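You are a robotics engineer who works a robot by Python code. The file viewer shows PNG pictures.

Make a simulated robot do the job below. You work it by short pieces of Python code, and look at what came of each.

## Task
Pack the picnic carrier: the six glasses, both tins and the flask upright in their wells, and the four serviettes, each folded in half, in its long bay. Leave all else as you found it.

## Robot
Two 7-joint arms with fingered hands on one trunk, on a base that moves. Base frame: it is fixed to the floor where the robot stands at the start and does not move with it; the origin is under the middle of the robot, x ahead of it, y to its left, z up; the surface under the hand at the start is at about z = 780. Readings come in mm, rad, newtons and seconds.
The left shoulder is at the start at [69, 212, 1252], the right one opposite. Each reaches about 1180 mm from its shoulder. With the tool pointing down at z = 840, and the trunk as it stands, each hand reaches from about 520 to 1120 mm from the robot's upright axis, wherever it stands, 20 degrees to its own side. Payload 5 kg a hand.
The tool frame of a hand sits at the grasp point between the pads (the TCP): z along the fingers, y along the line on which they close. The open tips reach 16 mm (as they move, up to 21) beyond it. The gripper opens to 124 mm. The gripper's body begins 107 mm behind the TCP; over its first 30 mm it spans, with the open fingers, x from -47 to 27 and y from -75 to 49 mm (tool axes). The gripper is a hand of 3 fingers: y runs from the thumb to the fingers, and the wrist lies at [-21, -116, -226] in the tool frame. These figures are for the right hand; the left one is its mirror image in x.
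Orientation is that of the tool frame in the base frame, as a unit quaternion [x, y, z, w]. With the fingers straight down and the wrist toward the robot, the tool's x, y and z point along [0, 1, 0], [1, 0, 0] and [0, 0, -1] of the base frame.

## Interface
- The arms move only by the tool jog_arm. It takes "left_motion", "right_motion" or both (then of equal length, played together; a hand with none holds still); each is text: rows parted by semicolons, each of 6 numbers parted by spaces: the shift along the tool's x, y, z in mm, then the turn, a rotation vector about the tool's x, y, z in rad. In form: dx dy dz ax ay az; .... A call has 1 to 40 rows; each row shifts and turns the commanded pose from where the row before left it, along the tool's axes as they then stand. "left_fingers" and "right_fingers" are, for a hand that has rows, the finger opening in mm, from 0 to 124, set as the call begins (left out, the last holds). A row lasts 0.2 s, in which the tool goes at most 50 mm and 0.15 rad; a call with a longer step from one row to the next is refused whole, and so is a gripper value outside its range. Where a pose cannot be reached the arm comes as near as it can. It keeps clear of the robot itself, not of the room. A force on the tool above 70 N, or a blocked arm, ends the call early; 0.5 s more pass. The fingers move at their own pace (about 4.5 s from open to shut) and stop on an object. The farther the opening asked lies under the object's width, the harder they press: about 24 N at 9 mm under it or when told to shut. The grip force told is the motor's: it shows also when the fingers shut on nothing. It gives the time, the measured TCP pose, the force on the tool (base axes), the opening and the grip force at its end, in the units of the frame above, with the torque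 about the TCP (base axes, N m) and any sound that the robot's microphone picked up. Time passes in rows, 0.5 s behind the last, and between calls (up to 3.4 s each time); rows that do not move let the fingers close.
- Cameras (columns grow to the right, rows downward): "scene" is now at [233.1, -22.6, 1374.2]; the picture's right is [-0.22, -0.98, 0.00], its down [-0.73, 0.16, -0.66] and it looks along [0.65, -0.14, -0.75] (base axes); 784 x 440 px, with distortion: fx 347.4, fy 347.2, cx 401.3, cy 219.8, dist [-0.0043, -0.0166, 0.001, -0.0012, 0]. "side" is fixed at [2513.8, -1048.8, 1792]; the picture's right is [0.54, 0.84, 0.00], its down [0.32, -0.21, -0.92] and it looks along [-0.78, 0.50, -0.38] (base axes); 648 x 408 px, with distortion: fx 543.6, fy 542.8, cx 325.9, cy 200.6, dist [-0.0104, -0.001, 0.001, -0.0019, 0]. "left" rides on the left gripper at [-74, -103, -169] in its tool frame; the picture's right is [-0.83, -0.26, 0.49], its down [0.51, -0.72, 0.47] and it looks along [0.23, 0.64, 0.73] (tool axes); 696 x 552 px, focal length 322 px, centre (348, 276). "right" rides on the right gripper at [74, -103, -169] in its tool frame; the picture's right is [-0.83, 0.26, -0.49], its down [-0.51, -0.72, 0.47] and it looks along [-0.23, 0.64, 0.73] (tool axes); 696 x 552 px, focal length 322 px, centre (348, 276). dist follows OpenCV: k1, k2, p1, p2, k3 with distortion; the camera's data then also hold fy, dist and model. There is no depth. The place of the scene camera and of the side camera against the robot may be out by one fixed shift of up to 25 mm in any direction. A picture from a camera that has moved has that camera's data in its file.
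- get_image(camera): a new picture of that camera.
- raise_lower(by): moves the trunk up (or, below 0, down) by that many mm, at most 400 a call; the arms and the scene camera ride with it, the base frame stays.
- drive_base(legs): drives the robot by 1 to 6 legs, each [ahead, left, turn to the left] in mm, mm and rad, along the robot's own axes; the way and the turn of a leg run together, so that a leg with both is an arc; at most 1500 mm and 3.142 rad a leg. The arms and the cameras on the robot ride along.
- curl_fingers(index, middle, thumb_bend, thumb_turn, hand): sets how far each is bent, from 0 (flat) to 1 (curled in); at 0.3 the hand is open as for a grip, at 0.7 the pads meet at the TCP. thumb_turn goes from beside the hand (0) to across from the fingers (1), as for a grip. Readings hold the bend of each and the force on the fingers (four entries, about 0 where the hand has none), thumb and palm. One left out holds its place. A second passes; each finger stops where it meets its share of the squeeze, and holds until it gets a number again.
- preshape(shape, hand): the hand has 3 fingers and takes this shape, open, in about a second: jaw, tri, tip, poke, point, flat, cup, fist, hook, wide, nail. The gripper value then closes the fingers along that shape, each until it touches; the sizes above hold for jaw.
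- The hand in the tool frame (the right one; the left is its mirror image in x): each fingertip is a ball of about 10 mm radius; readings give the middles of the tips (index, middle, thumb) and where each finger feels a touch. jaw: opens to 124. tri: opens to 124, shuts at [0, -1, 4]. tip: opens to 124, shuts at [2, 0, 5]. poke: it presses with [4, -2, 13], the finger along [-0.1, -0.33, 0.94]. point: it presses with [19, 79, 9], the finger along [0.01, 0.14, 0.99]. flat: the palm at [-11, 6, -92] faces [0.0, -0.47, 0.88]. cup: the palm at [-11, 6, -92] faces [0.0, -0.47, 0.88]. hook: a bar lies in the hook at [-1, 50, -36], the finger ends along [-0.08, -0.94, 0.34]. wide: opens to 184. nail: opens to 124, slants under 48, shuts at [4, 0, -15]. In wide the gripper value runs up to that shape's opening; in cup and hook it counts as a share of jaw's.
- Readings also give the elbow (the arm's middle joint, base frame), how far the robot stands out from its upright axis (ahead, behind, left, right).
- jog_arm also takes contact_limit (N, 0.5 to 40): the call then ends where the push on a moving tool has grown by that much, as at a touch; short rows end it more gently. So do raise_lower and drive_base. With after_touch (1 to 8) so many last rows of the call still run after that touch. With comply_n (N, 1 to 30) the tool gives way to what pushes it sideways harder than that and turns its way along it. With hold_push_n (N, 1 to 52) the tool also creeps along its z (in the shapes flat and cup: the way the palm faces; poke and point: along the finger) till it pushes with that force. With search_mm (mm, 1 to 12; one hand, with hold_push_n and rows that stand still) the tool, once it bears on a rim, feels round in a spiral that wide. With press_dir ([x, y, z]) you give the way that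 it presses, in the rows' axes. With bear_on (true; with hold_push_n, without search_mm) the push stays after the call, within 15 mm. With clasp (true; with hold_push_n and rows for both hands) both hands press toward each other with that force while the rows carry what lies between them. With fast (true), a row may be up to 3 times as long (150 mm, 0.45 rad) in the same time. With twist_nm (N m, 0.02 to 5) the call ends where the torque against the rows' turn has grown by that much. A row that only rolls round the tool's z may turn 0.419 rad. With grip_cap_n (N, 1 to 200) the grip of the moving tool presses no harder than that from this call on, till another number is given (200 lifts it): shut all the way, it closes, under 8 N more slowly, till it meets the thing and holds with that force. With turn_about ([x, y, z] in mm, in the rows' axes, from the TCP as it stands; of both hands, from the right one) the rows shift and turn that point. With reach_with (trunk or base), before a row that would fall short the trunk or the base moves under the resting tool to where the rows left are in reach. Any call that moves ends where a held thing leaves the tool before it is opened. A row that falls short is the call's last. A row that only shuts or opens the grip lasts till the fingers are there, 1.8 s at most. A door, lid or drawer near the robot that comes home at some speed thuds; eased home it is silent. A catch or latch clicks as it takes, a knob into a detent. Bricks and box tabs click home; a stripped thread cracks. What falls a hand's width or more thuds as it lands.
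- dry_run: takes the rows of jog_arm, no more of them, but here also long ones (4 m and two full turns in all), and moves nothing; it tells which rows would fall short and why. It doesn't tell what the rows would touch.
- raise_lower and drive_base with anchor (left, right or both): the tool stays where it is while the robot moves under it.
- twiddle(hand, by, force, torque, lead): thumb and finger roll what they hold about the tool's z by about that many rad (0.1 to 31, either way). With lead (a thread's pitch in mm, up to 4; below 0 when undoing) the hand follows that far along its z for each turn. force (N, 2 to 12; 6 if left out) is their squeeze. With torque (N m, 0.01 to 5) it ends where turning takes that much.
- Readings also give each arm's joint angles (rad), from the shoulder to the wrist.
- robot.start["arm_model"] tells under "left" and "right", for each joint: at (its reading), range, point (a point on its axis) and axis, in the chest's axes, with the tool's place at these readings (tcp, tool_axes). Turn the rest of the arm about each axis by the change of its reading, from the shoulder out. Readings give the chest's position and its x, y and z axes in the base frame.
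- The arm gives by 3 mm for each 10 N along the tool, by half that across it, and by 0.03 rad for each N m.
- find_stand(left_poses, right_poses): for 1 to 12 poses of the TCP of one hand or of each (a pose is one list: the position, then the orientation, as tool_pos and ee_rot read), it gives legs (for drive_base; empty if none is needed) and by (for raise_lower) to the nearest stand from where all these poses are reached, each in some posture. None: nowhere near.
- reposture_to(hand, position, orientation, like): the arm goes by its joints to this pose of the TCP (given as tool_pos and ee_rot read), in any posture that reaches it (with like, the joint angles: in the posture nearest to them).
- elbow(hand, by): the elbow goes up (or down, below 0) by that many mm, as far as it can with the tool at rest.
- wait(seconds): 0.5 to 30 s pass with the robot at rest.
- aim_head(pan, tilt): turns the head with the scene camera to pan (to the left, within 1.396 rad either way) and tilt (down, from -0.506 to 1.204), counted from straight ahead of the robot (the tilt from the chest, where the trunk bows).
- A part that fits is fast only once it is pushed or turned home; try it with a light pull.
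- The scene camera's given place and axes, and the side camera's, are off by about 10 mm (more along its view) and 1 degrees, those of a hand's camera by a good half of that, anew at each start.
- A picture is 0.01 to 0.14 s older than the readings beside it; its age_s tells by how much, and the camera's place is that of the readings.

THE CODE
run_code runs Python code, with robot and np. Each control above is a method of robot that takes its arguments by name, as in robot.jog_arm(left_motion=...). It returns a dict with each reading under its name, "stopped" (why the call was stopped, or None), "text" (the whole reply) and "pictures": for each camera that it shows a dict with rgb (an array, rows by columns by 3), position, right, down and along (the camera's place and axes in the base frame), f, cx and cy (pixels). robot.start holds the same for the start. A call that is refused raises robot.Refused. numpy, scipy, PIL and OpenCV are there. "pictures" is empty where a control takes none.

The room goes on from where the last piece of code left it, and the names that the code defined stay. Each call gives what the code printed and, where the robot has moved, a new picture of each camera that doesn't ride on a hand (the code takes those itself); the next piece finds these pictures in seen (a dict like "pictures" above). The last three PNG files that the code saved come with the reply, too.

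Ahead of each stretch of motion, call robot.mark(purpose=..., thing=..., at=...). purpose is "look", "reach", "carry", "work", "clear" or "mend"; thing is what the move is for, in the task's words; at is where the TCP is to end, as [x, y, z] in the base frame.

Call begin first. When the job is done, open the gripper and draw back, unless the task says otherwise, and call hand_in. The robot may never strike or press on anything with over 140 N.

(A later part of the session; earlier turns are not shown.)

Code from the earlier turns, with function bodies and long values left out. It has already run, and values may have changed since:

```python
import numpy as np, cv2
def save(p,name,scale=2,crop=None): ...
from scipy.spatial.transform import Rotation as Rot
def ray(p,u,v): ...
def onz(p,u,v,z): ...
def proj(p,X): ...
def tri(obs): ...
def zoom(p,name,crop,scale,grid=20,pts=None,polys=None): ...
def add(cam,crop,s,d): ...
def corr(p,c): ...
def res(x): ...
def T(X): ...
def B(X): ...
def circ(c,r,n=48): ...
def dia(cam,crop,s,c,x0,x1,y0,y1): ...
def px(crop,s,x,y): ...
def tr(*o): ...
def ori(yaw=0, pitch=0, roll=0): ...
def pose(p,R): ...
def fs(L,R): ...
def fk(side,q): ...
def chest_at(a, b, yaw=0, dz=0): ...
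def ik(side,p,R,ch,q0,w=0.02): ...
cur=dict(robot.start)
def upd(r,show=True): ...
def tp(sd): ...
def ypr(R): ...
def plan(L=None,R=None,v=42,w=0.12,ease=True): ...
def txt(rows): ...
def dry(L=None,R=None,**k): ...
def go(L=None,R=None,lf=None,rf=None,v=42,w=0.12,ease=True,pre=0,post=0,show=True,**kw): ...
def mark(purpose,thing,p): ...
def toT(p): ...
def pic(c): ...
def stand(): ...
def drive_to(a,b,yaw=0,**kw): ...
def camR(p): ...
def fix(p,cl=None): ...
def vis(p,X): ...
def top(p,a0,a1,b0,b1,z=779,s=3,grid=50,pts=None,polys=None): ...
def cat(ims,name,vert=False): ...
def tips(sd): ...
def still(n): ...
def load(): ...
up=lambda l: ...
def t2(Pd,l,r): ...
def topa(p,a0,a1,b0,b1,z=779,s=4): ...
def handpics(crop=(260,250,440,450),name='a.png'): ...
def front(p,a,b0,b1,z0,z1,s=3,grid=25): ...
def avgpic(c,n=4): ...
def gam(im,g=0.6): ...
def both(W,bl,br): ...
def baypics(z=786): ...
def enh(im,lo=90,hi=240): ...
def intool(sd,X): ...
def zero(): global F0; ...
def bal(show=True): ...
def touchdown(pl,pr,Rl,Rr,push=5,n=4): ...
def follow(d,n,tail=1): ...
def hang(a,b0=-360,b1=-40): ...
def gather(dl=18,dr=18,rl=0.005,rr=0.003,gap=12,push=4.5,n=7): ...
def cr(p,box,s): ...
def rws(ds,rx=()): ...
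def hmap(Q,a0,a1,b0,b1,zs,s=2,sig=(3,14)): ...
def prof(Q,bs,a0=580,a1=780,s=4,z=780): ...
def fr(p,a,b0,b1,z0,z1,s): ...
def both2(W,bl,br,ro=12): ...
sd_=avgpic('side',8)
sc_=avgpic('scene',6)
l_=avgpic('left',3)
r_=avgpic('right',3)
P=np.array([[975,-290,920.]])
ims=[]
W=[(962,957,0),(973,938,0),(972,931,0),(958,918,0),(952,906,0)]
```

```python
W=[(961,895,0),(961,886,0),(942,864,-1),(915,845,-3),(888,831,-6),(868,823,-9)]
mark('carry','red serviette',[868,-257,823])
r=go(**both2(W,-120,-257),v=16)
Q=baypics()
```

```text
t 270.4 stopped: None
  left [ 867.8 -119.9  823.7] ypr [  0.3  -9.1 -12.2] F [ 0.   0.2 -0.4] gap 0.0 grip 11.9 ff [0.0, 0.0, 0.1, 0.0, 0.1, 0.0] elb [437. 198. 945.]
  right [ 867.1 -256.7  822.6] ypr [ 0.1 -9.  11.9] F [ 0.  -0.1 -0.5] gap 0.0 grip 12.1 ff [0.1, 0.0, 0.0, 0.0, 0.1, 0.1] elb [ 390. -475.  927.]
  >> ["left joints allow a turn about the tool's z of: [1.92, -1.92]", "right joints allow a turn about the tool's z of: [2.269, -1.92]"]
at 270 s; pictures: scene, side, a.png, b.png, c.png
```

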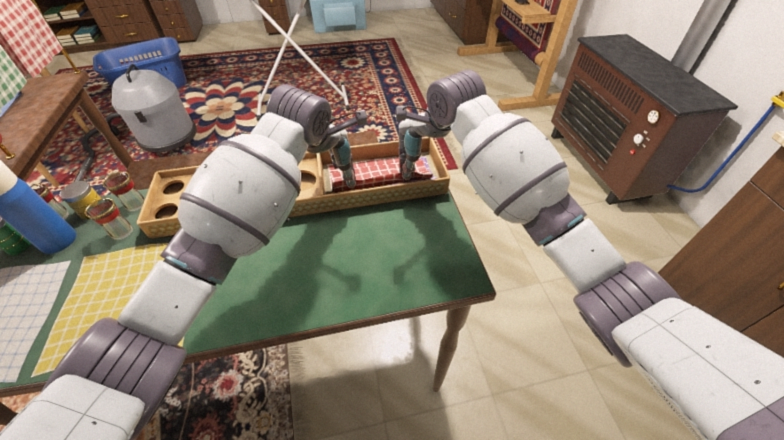

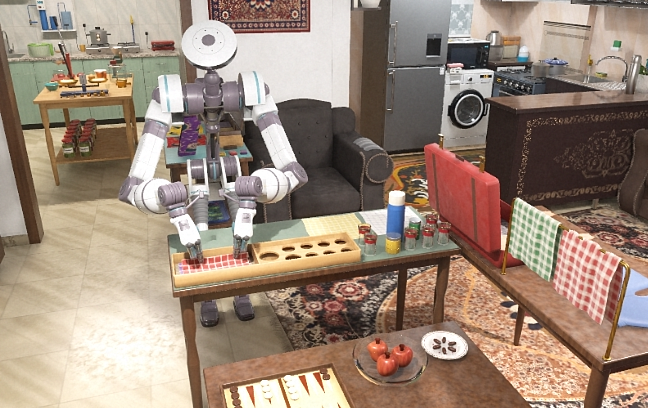

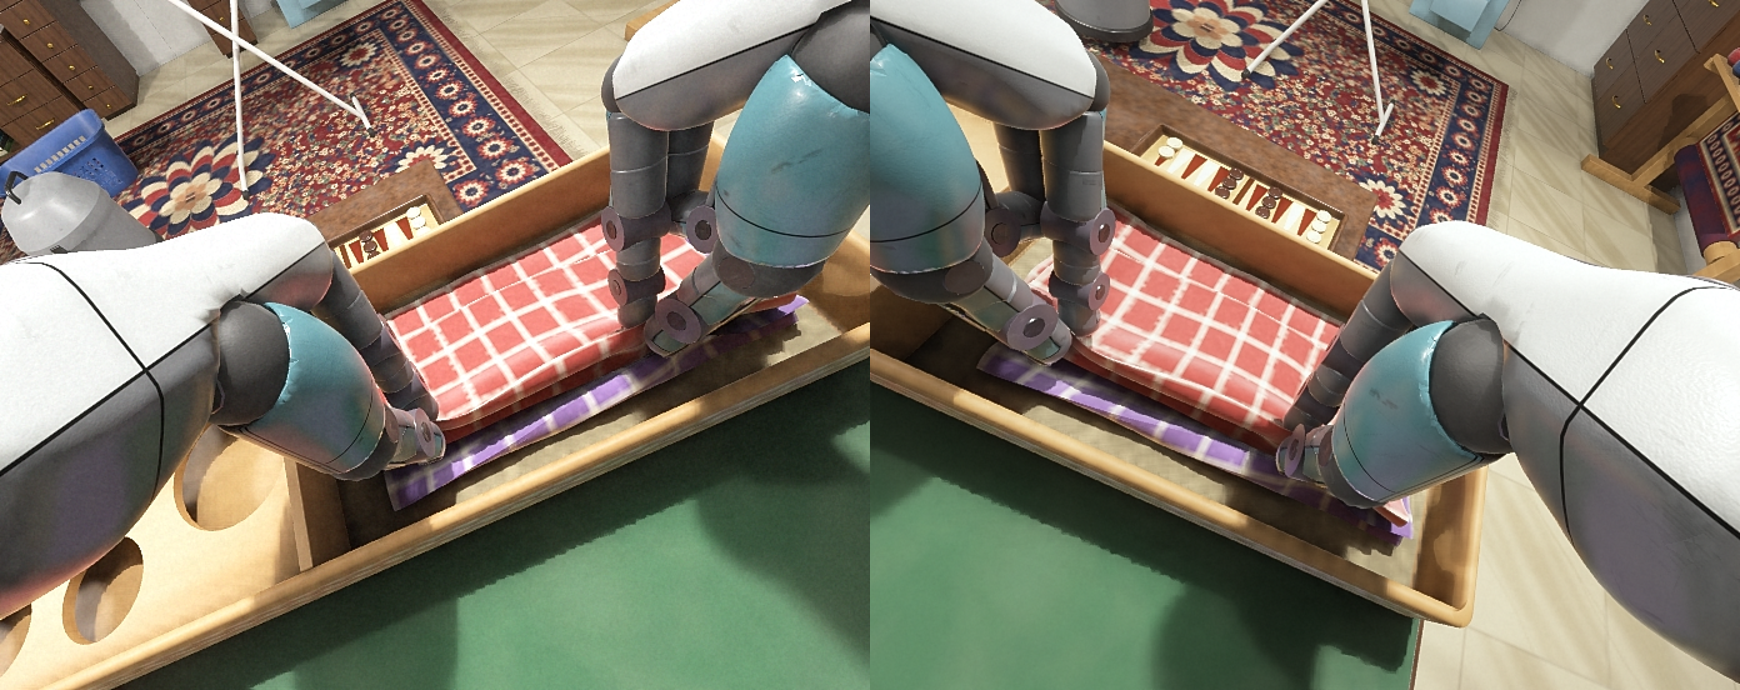

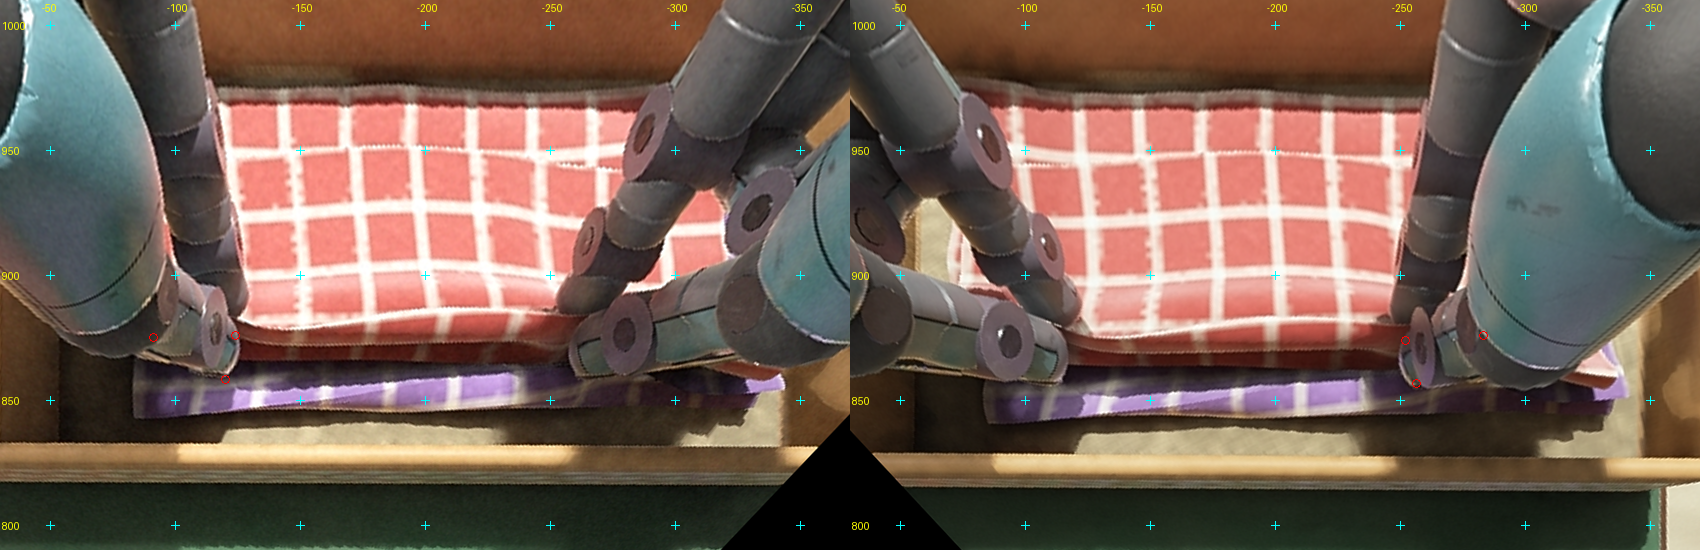

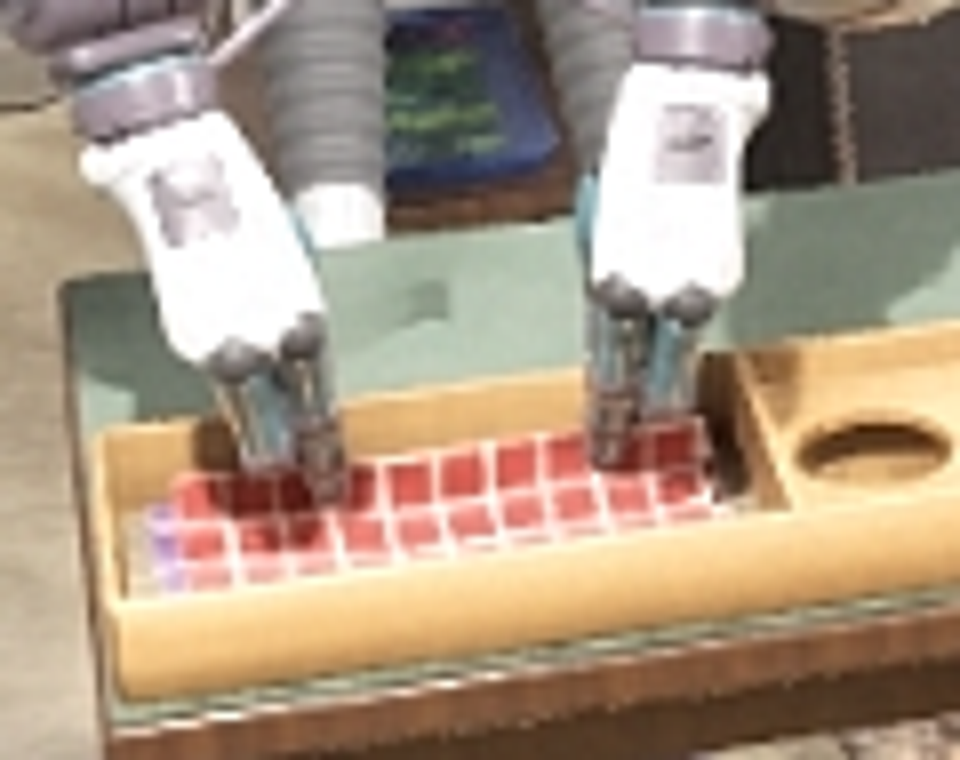

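```python
mark('clear','red serviette',[872,-257,880])
W=[(870,826,-9),(872,850,-7),(872,880,-4)]
r=go(**both2(W,-120,-257),v=20,lf=20,rf=20,pre=4)
Q=baypics(790)
```

```text
t 273.1 stopped: None
  left [ 872.  -120.7  879.9] ypr [ -0.2  -4.1 -11.9] F [ 0.   0.  -0.2] gap 21.8 grip 0.2 ff [0.0, 0.0, 0.1, 0.0, 0.1, 0.0] elb [443. 204. 954.]
  right [ 872.5 -257.7  880.3] ypr [ 0.1 -4.1 11.9] F [ 0.2  0.1 -0.4] gap 20.7 grip 0.0 ff [0.0, 0.0, 0.0, 0.1, 0.1, 0.1] elb [ 394. -483.  936.]
  >> ["left joints allow a turn about the tool's z of: [2.094, -1.222]", "right joints allow a turn about the tool's z of: [1.222, -2.269]"]
at 273 s; pictures: scene, side, a.png, b.png, c.png
```

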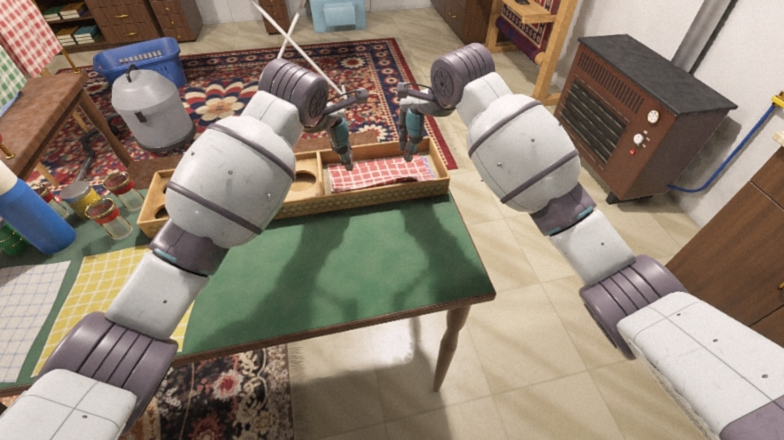

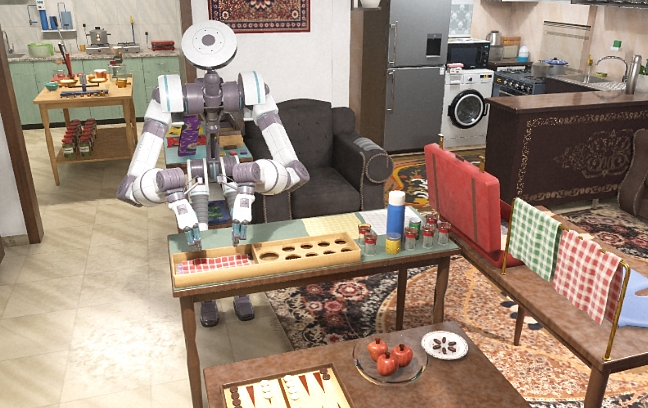

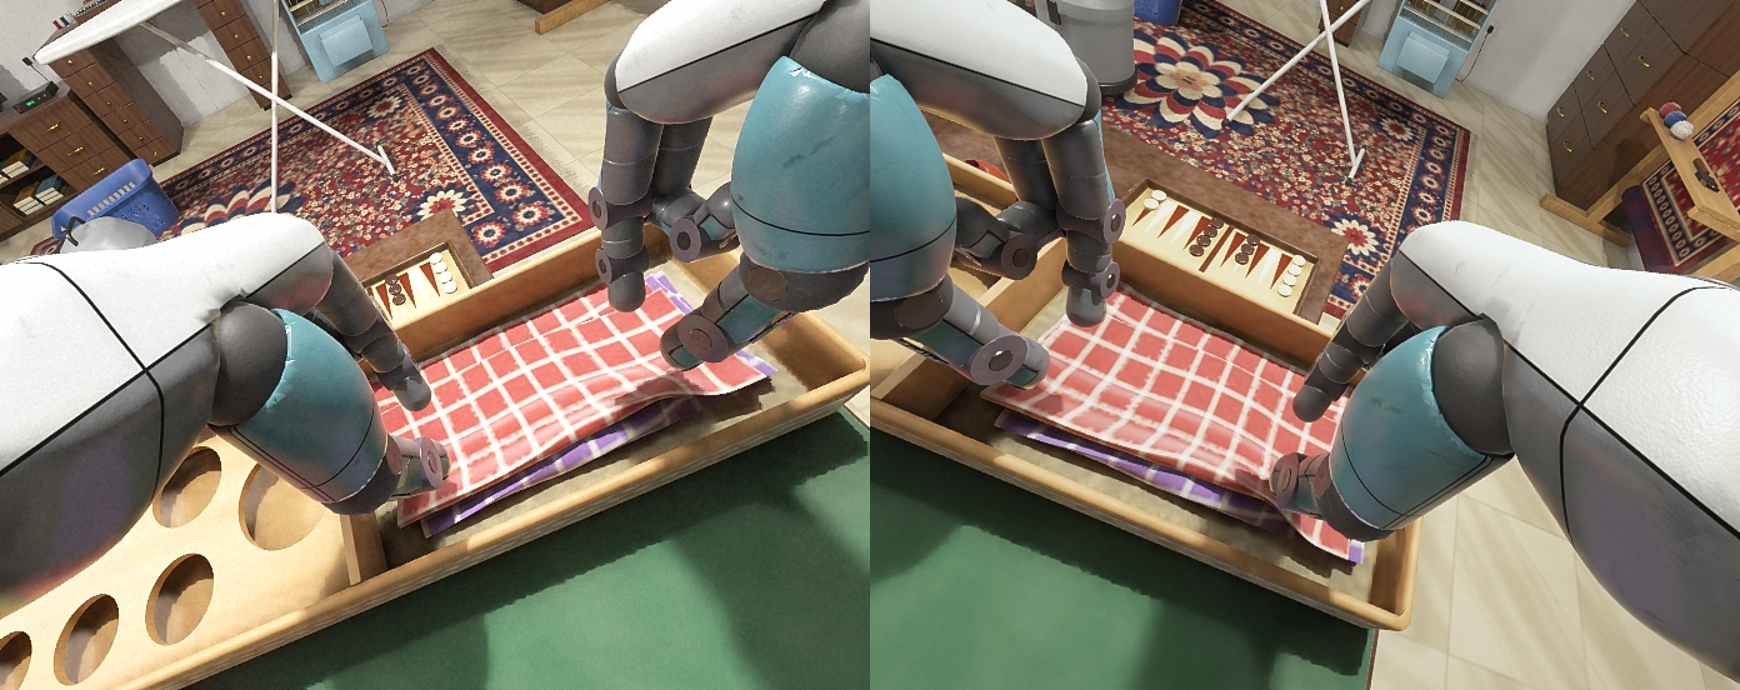

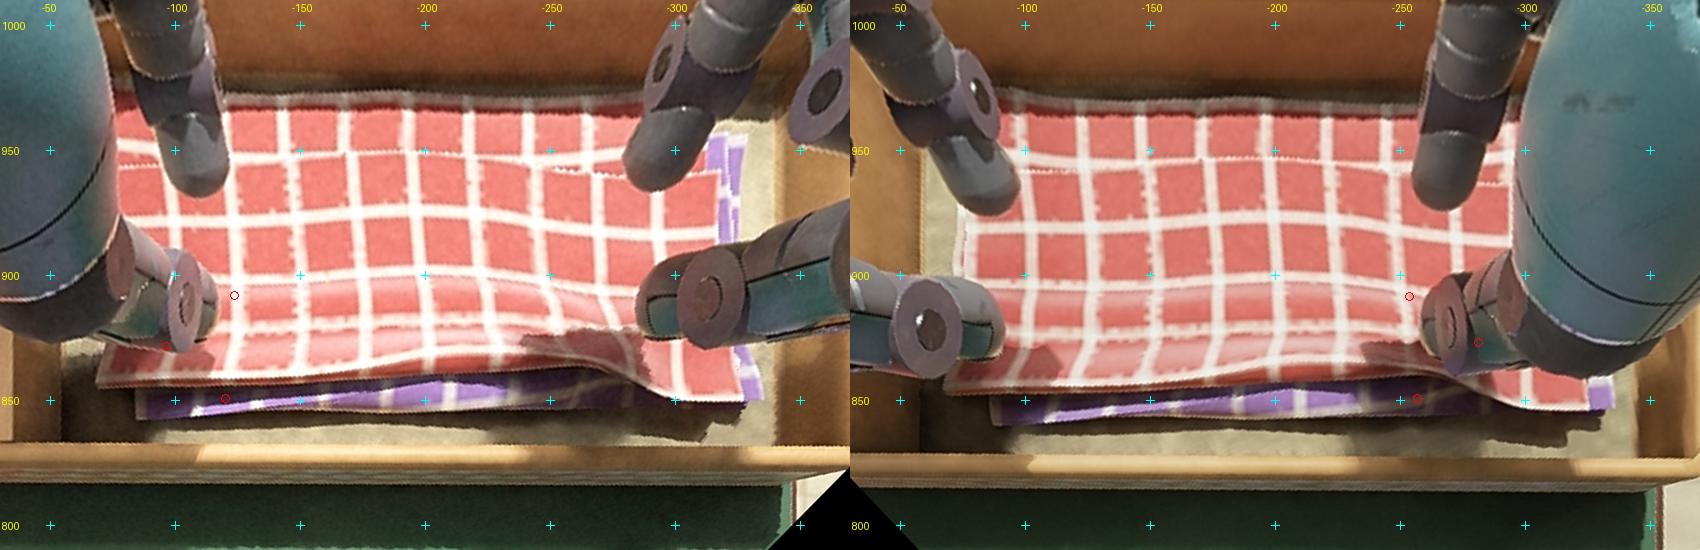

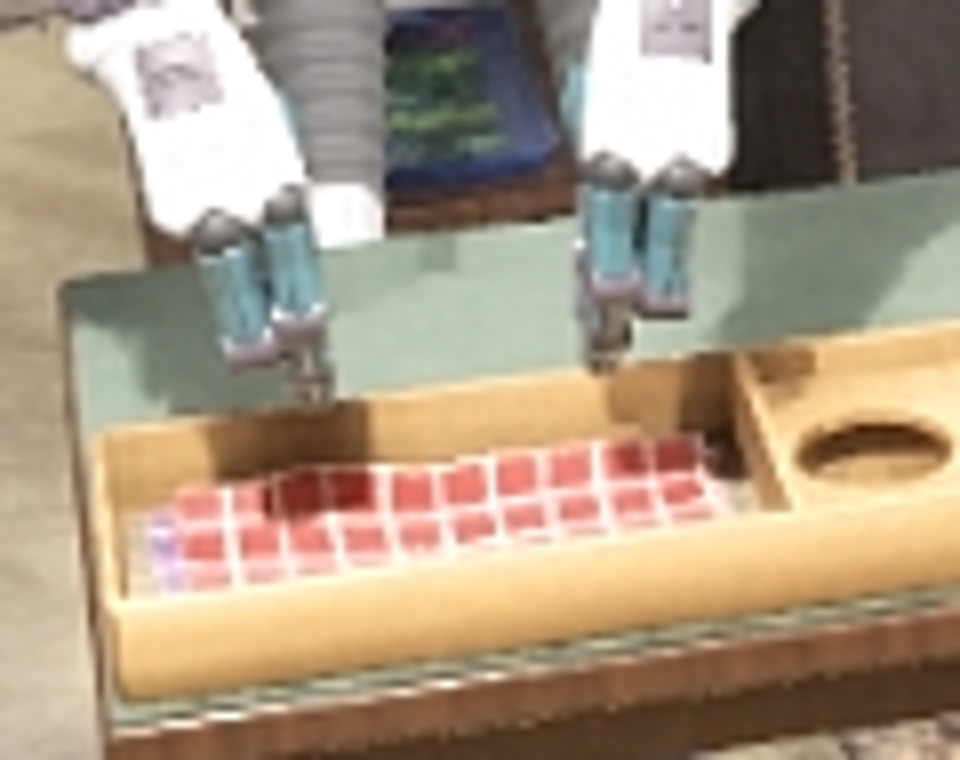

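```python
Q={c:avgpic(c,3) for c in ['left','right']}
for z,nm in [(805,'a.png'),(820,'b.png')]:
    cat([top(fix(Q[c]),820,930,-350,-50,z=z,s=5,grid=25) for c in ['left','right']],nm,vert=True)
```

```text
at 273 s; pictures: a.png, b.png
```

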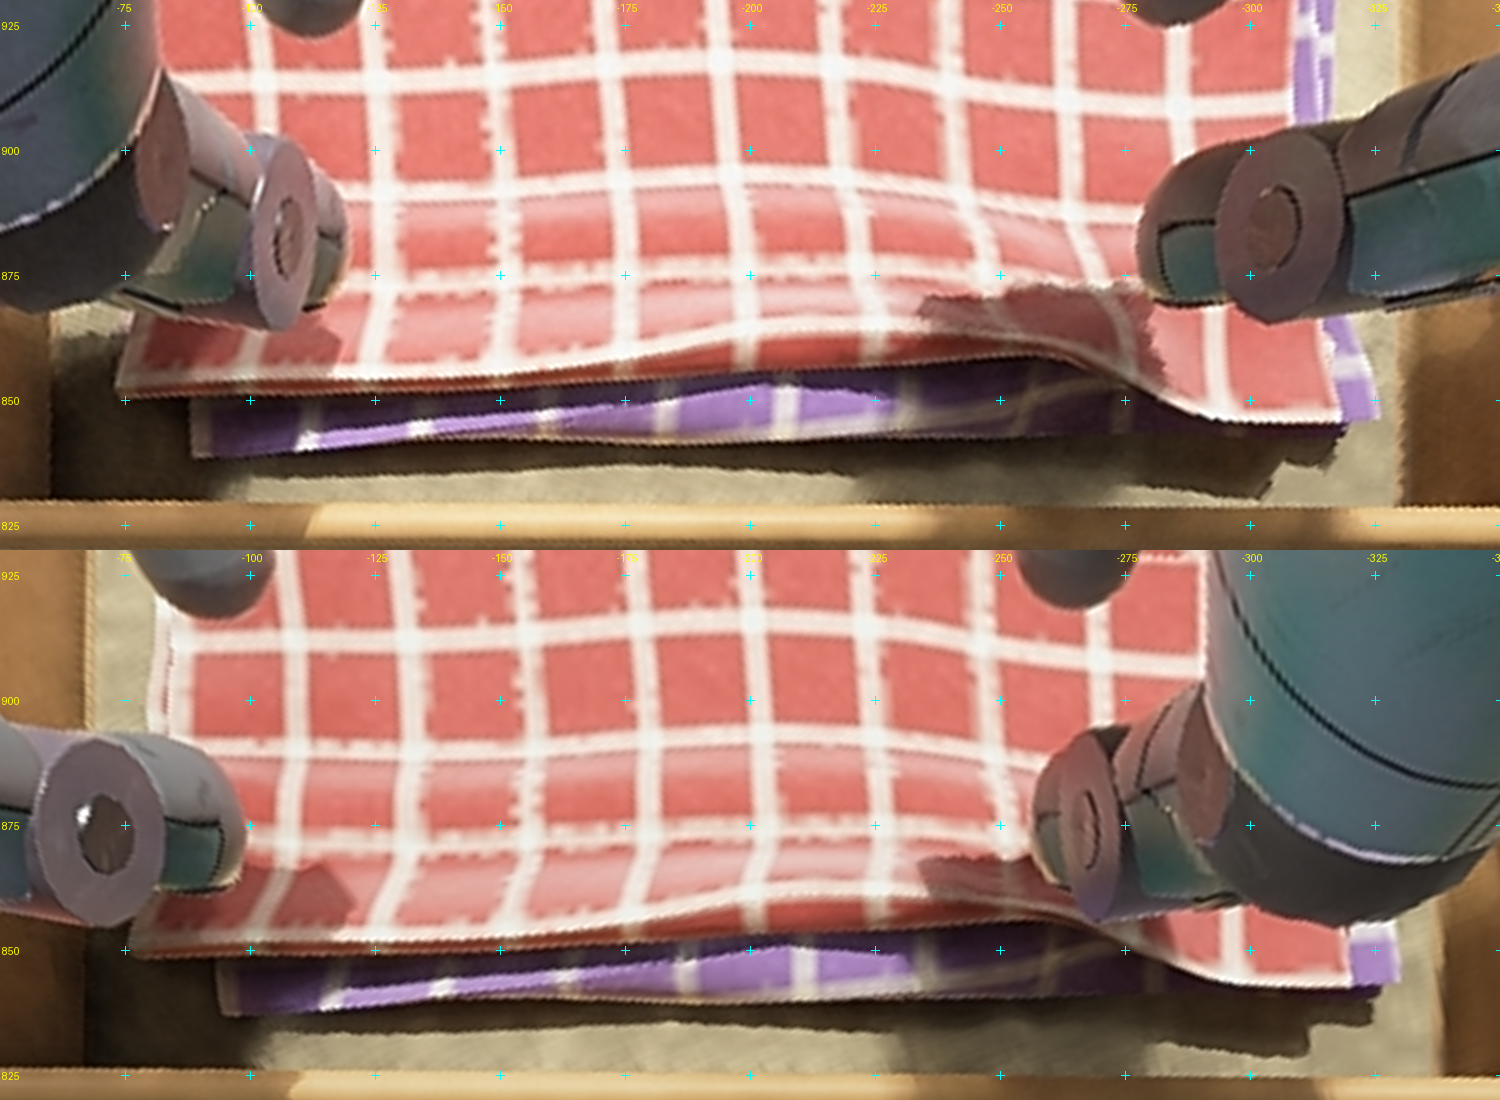

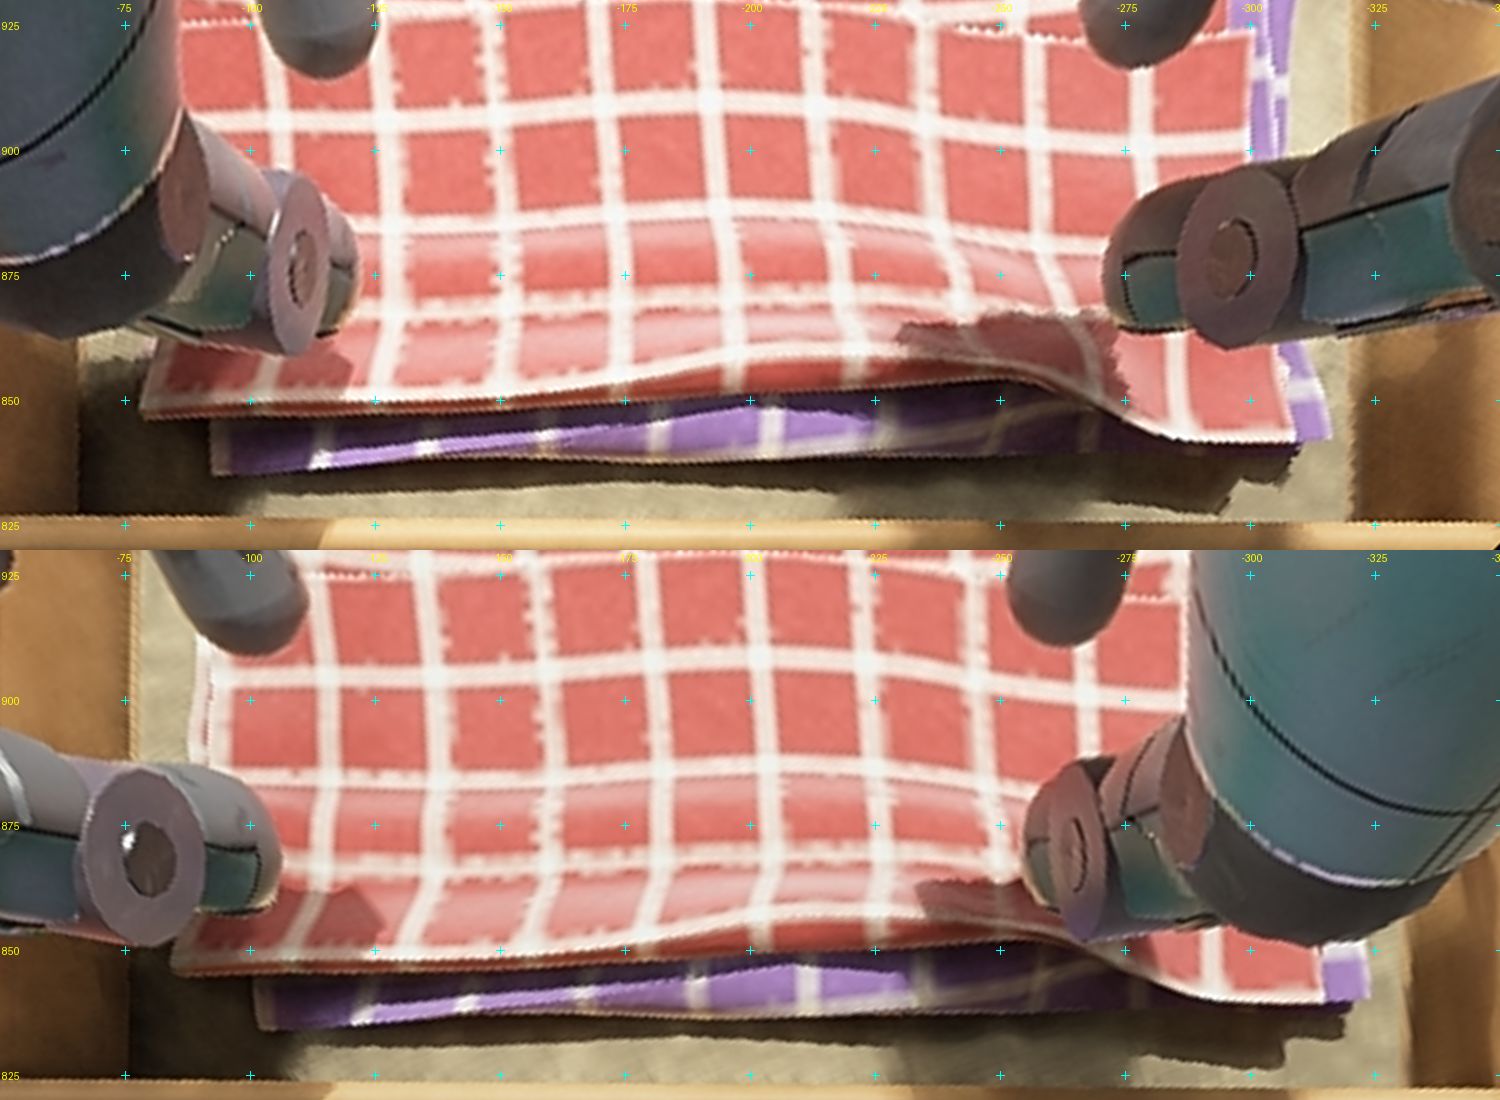

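```python
print(stand())
def pose(p,R): return list(np.round(B(np.array(p,float)),1))+list(Rot.from_matrix(np.array([B(R[:,i]) for i in range(3)]).T).as_quat())
print(pose(*tp('left')),cur['left_tool_pos'] if 'left_tool_pos' in cur else list(cur.keys()))
```

```text
(array([ 10.723, -93.993]), np.float64(0.00040201923745475376))
[np.float64(809.5), np.float64(-346.0), np.float64(879.9), np.float64(0.7931225469009758), np.float64(0.5990925669529438), np.float64(-0.10401607172471813), np.float64(0.035005408753510915)] [809.5, -346.0, 879.9]
at 273 s; pictures: none, as the robot has not moved
```

```python
def pose(p,R): return [float(x) for x in list(B(np.array(p,float)))+list(Rot.from_matrix(np.array([B(R[:,i]) for i in range(3)]).T).as_quat())]
Lp=[pose([655,441,795],ori()),pose([655,441,975],ori()),pose([975,-99,935],ori()),pose([945,-99,806],ori(0,4)),pose([863,-99,813],ori(0,-10))]
Rp=[pose([652,237,795],ori()),pose([652,237,975],ori()),pose([975,-303,935],ori()),pose([945,-303,806],ori(0,4)),pose([863,-303,813],ori(0,-10))]
print(robot.find_stand(left_poses=Lp,right_poses=Rp)['text'])
print(robot.find_stand(left_poses=Lp[:2],right_poses=Rp[:2])['text'])
sc_=avgpic('scene',4); sd_=avgpic('side',6)
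cat([top(fix(sc_),500,1000,150,800,z=780,s=1.4),top(fix(sd_),500,1000,150,800,z=780,s=1.4)],'a.png')
```

```text
legs: [[75.0, 0.0, 0.0]]
by: -100.0
legs: []
by: -100.0
at 273 s; pictures: scene, side, a.png
```

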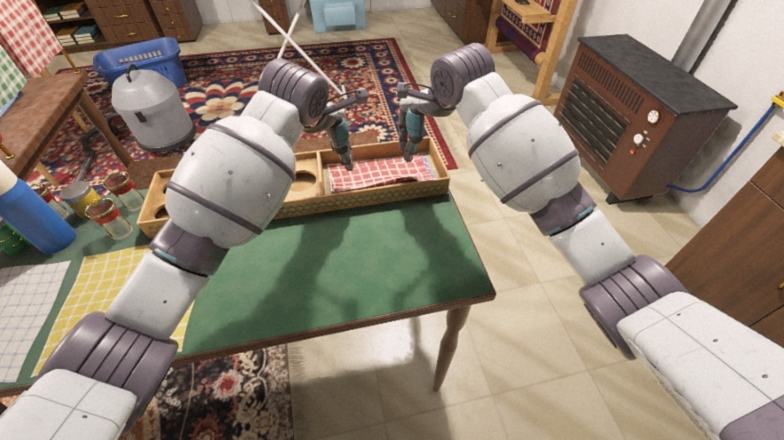

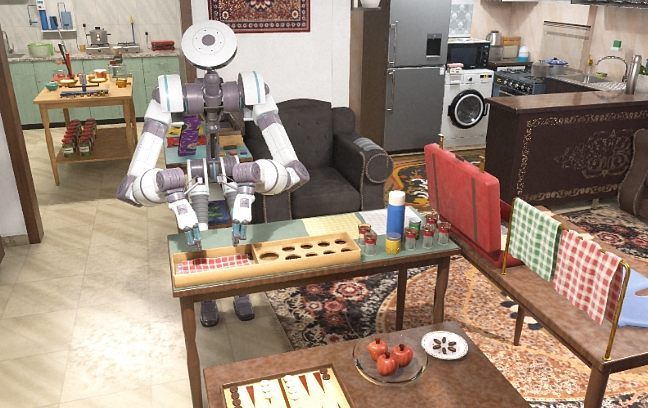

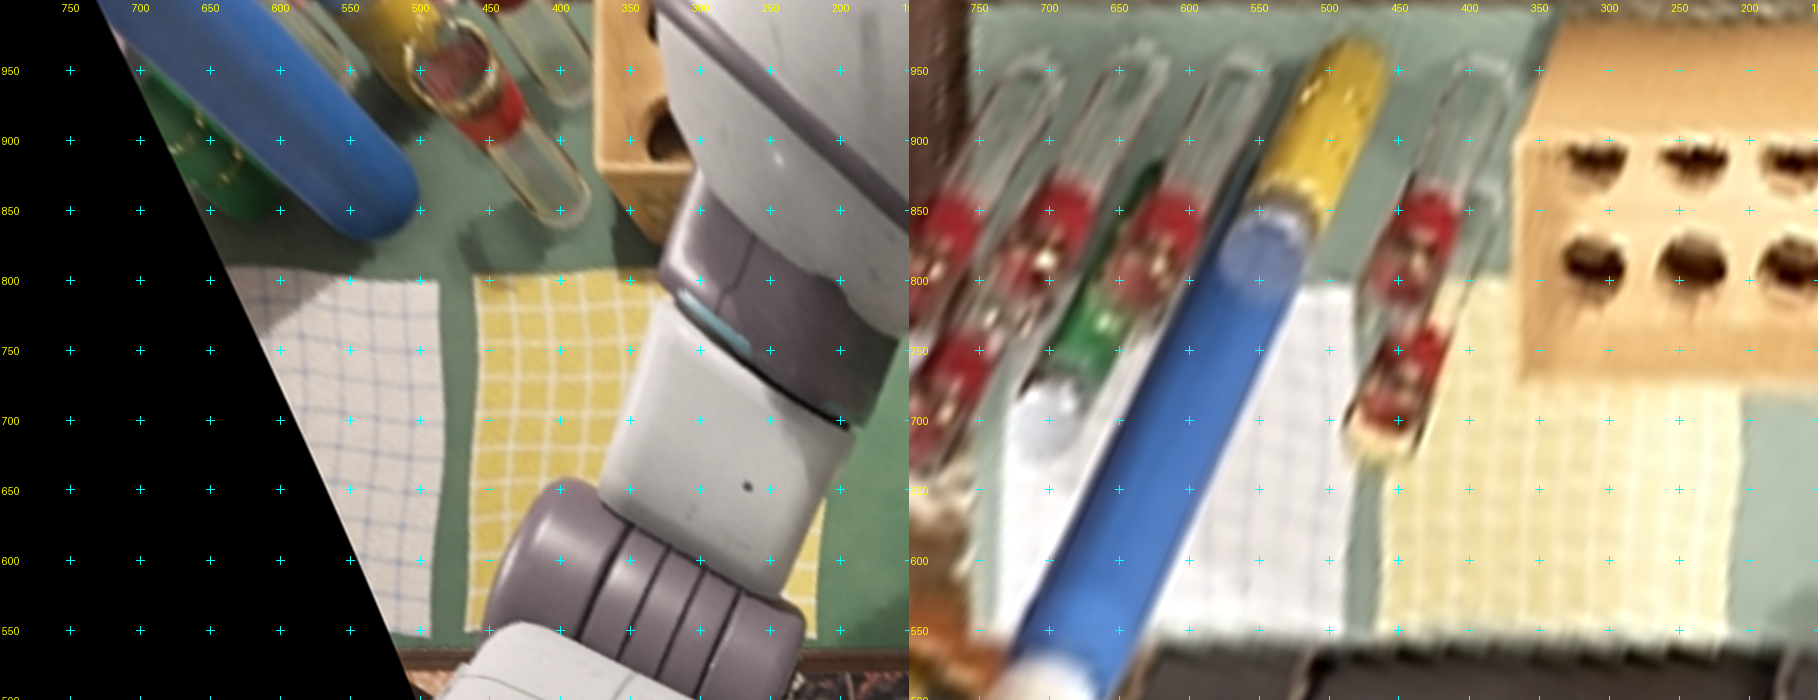

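```python
mark('reach','yellow serviette',[655,440,818])
r=drive_to(10,125)
Lw=[([770,250,880],ori(0,0,-5)),([680,405,850],ori(0,0,0)),([656,440,818],ori(0,0.3,0))]
Rw=[([765,70,880],ori(0,0,5)),([677,205,850],ori(0,0,0)),([652,237,818],ori(0,0.3,0))]
d=dry(L=Lw,R=Rw)
```

```text
t 276.0 stopped: None
  left [871.2  99.3 879.8] ypr [ -0.3  -4.  -11.9] F [-0.1 -0.  -0.1] gap 21.8 grip 0.1 ff [0.1, 0.1, 0.0, 0.1, 0.0, 0.0] elb [442. 424. 954.]
  right [871.2 -37.7 880.4] ypr [ 0.1 -4.1 11.9] F [ 0.2  0.1 -0.1] gap 20.7 grip 0.1 ff [0.0, 0.1, 0.1, 0.0, 0.1, 0.0] elb [ 393. -263.  936.]
stand (array([  9.278, 124.017]), np.float64(0.004402019237454757))
11 rows: every row is in reach
left fingertips at the last pose, as now bent (base frame): [[767.0, 244.0, 813.0], [746.0, 265.0, 875.0], [728.0, 257.0, 815.0]]
right fingertips at the last pose, as now bent (base frame): [[711.0, 54.0, 814.0], [684.0, 46.0, 876.0], [671.0, 62.0, 815.0]]
at 276 s; pictures: scene, side
```

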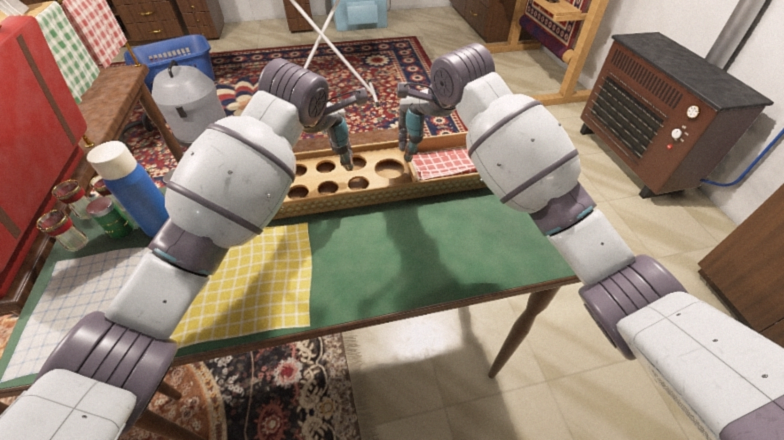

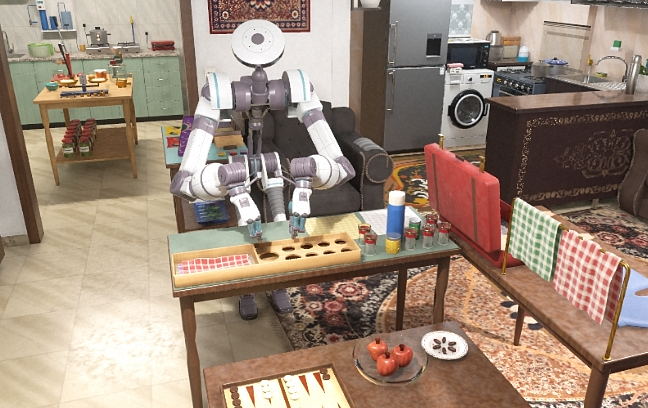

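```python
QW1={c:avgpic(c,3) for c in ['left','right']}
cat([top(fix(QW1[c]),800,1010,-80,350,z=810,s=2,grid=50) for c in ['left','right']],'c.png')
r=go(L=Lw,R=Rw,lf=48,rf=48,v=40,grip_cap_n=200)
Q={c:avgpic(c,2) for c in ['left','right']}
cat([top(fix(Q[c]),530,820,190,490,z=780,s=3,pts=list(tips('left')[[0,2]])+list(tips('right')[[0,2]])) for c in ['left','right']],'a.png')
print(tips('left'),tips('right'))
```

```text
t 278.9 stopped: None
  left [655.5 438.9 817.5] ypr [ 0.1  0.2 -0.1] F [ 0.2  0.1 -0.3] gap 47.6 grip 0.1 ff [0.1, 0.0, 0.0, 0.0, 0.0, 0.1] elb [182. 716. 981.]
  right [652.1 237.5 818.5] ypr [0.1 0.1 0.1] F [ 0.1 -0.6  0.4] gap 46.0 grip 0.0 ff [0.1, 0.0, 0.0, 0.1, 0.1, 0.0] elb [ 353. -146.  864.]
  >> ["left joints allow a turn about the tool's z of: [3.84, -1.047]", "right joints allow a turn about the tool's z of: [0.524, -4.363]"]
[[689.781 438.521 812.81 ]
 [650.451 451.369 874.654]
 [620.173 438.446 815.289]] [[685.869 238.74  813.443]
 [648.328 225.343 875.976]
 [616.772 237.158 814.457]]
at 279 s; pictures: scene, side, c.png, a.png
```

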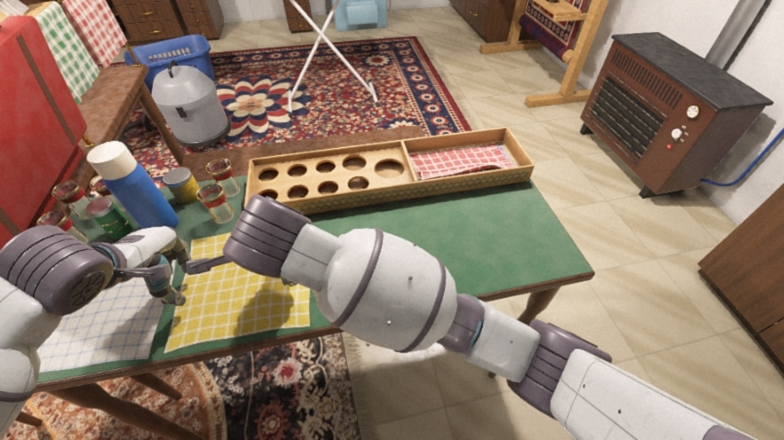

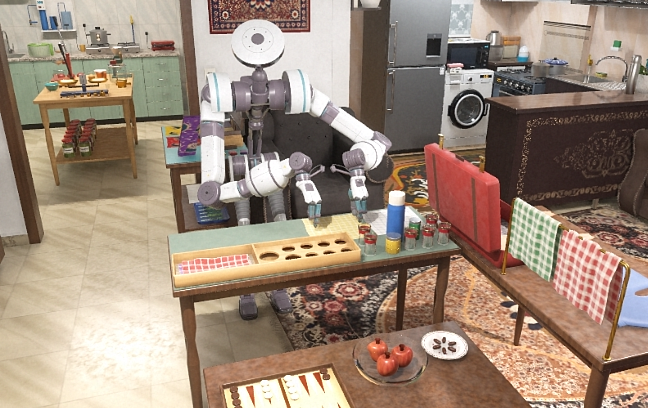

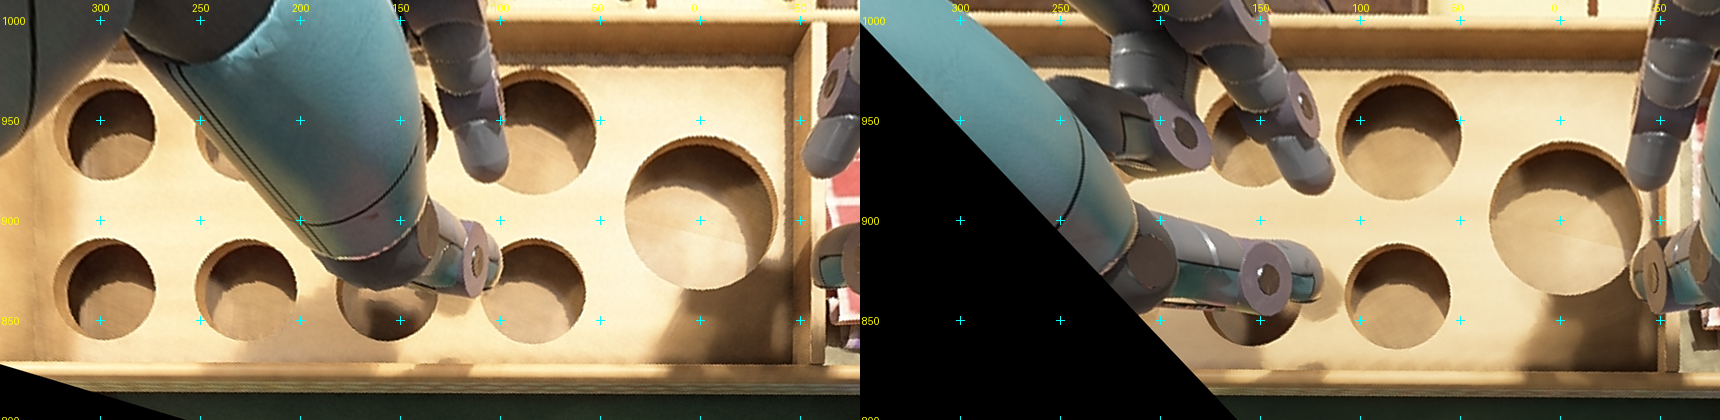

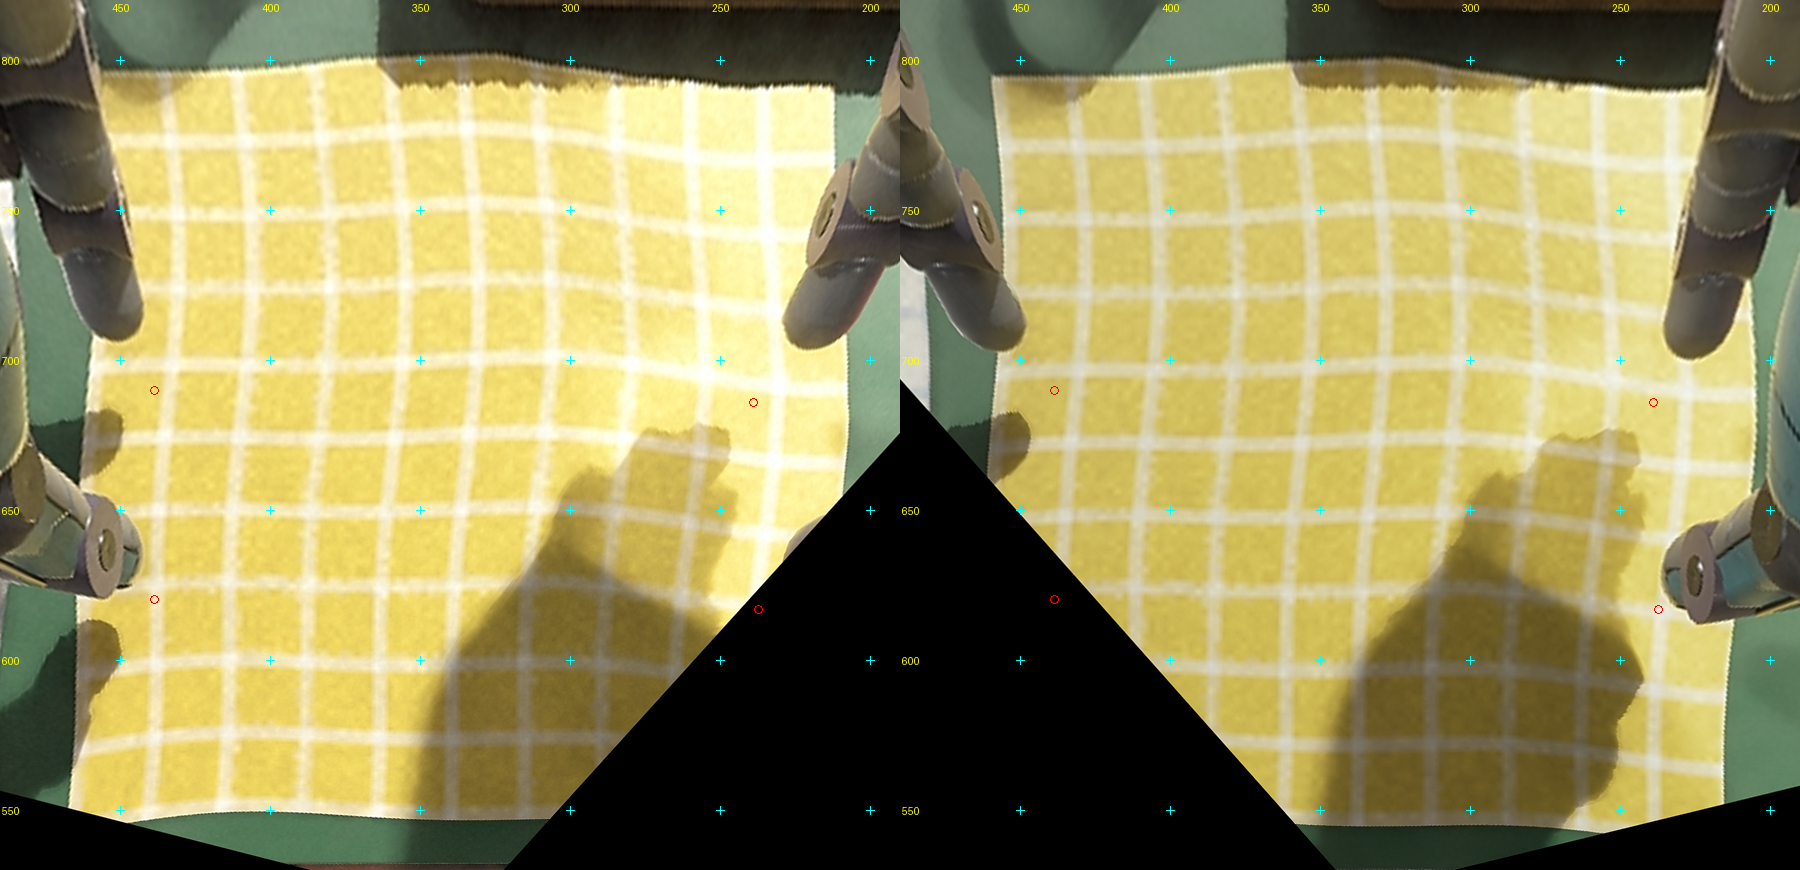

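```python
mark('reach','yellow serviette',[654,441,795])
o=touchdown([654.0,440.8,797],[646.0,229.8,797.5],ori(-2.5,0.3,0),ori(-6,0.3,0),push=4.5,n=4)
Q={c:avgpic(c,2) for c in ['left','right']}
cat([top(fix(Q['left']),580,760,380,490,z=780,s=5,grid=25,pts=tips('left')[[0,2]]),top(fix(Q['right']),580,760,180,290,z=780,s=5,grid=25,pts=tips('right')[[0,2]])],'a.png')
print(tips('left'),tips('right'))
```

```text
t 281.1 stopped: None
  left [653.3 441.1 795.3] ypr [-2.7  0.3 -0.1] F [-0.1  0.4  6.6] gap 47.6 grip 0.0 ff [0.0, 0.1, 0.0, 0.1, 0.4, 0.1] elb [173. 718. 980.]
  right [645.2 229.6 794. ] ypr [-5.9  0.4  0.3] F [ 0.1 -0.2  6. ] gap 46.8 grip 0.1 ff [1.5, 0.0, 0.0, 0.0, 2.4, 0.0] elb [ 334. -143.  851.]
  >> ['left_mean force: [0.03, 0.09, 3.01]', 'left_touch: [-, -, [-4.6, -39.6, 16.1]]', 'right_mean force: [0.21, -0.35, 2.59]', 'right_touch: [[4.2, 36.8, 16.6], -, [3.6, -39.3, 16.0]]', "left joints allow a turn about the tool's z of: [3.84, -1.222]", "right joints allow a turn about the tool's z of: [1.047, -4.363]"]
left push 6.8 acts at y -38.1 Fy -0.2 [[-0.5, 34.3, 4.8], [-0.4, -35.3, 2.1]]
right push 5.7 acts at y -14.2 Fy -0.2 [[1.1, 33.8, 5.1], [-1.0, -34.9, 3.2]]
[[687.599 438.922 790.708]
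 [648.782 453.695 852.446]
 [618.067 442.324 792.988]] [[678.992 227.19  789.115]
 [639.911 217.632 851.409]
 [610.431 232.186 790.579]]
at 281 s; pictures: scene, side, a.png
```

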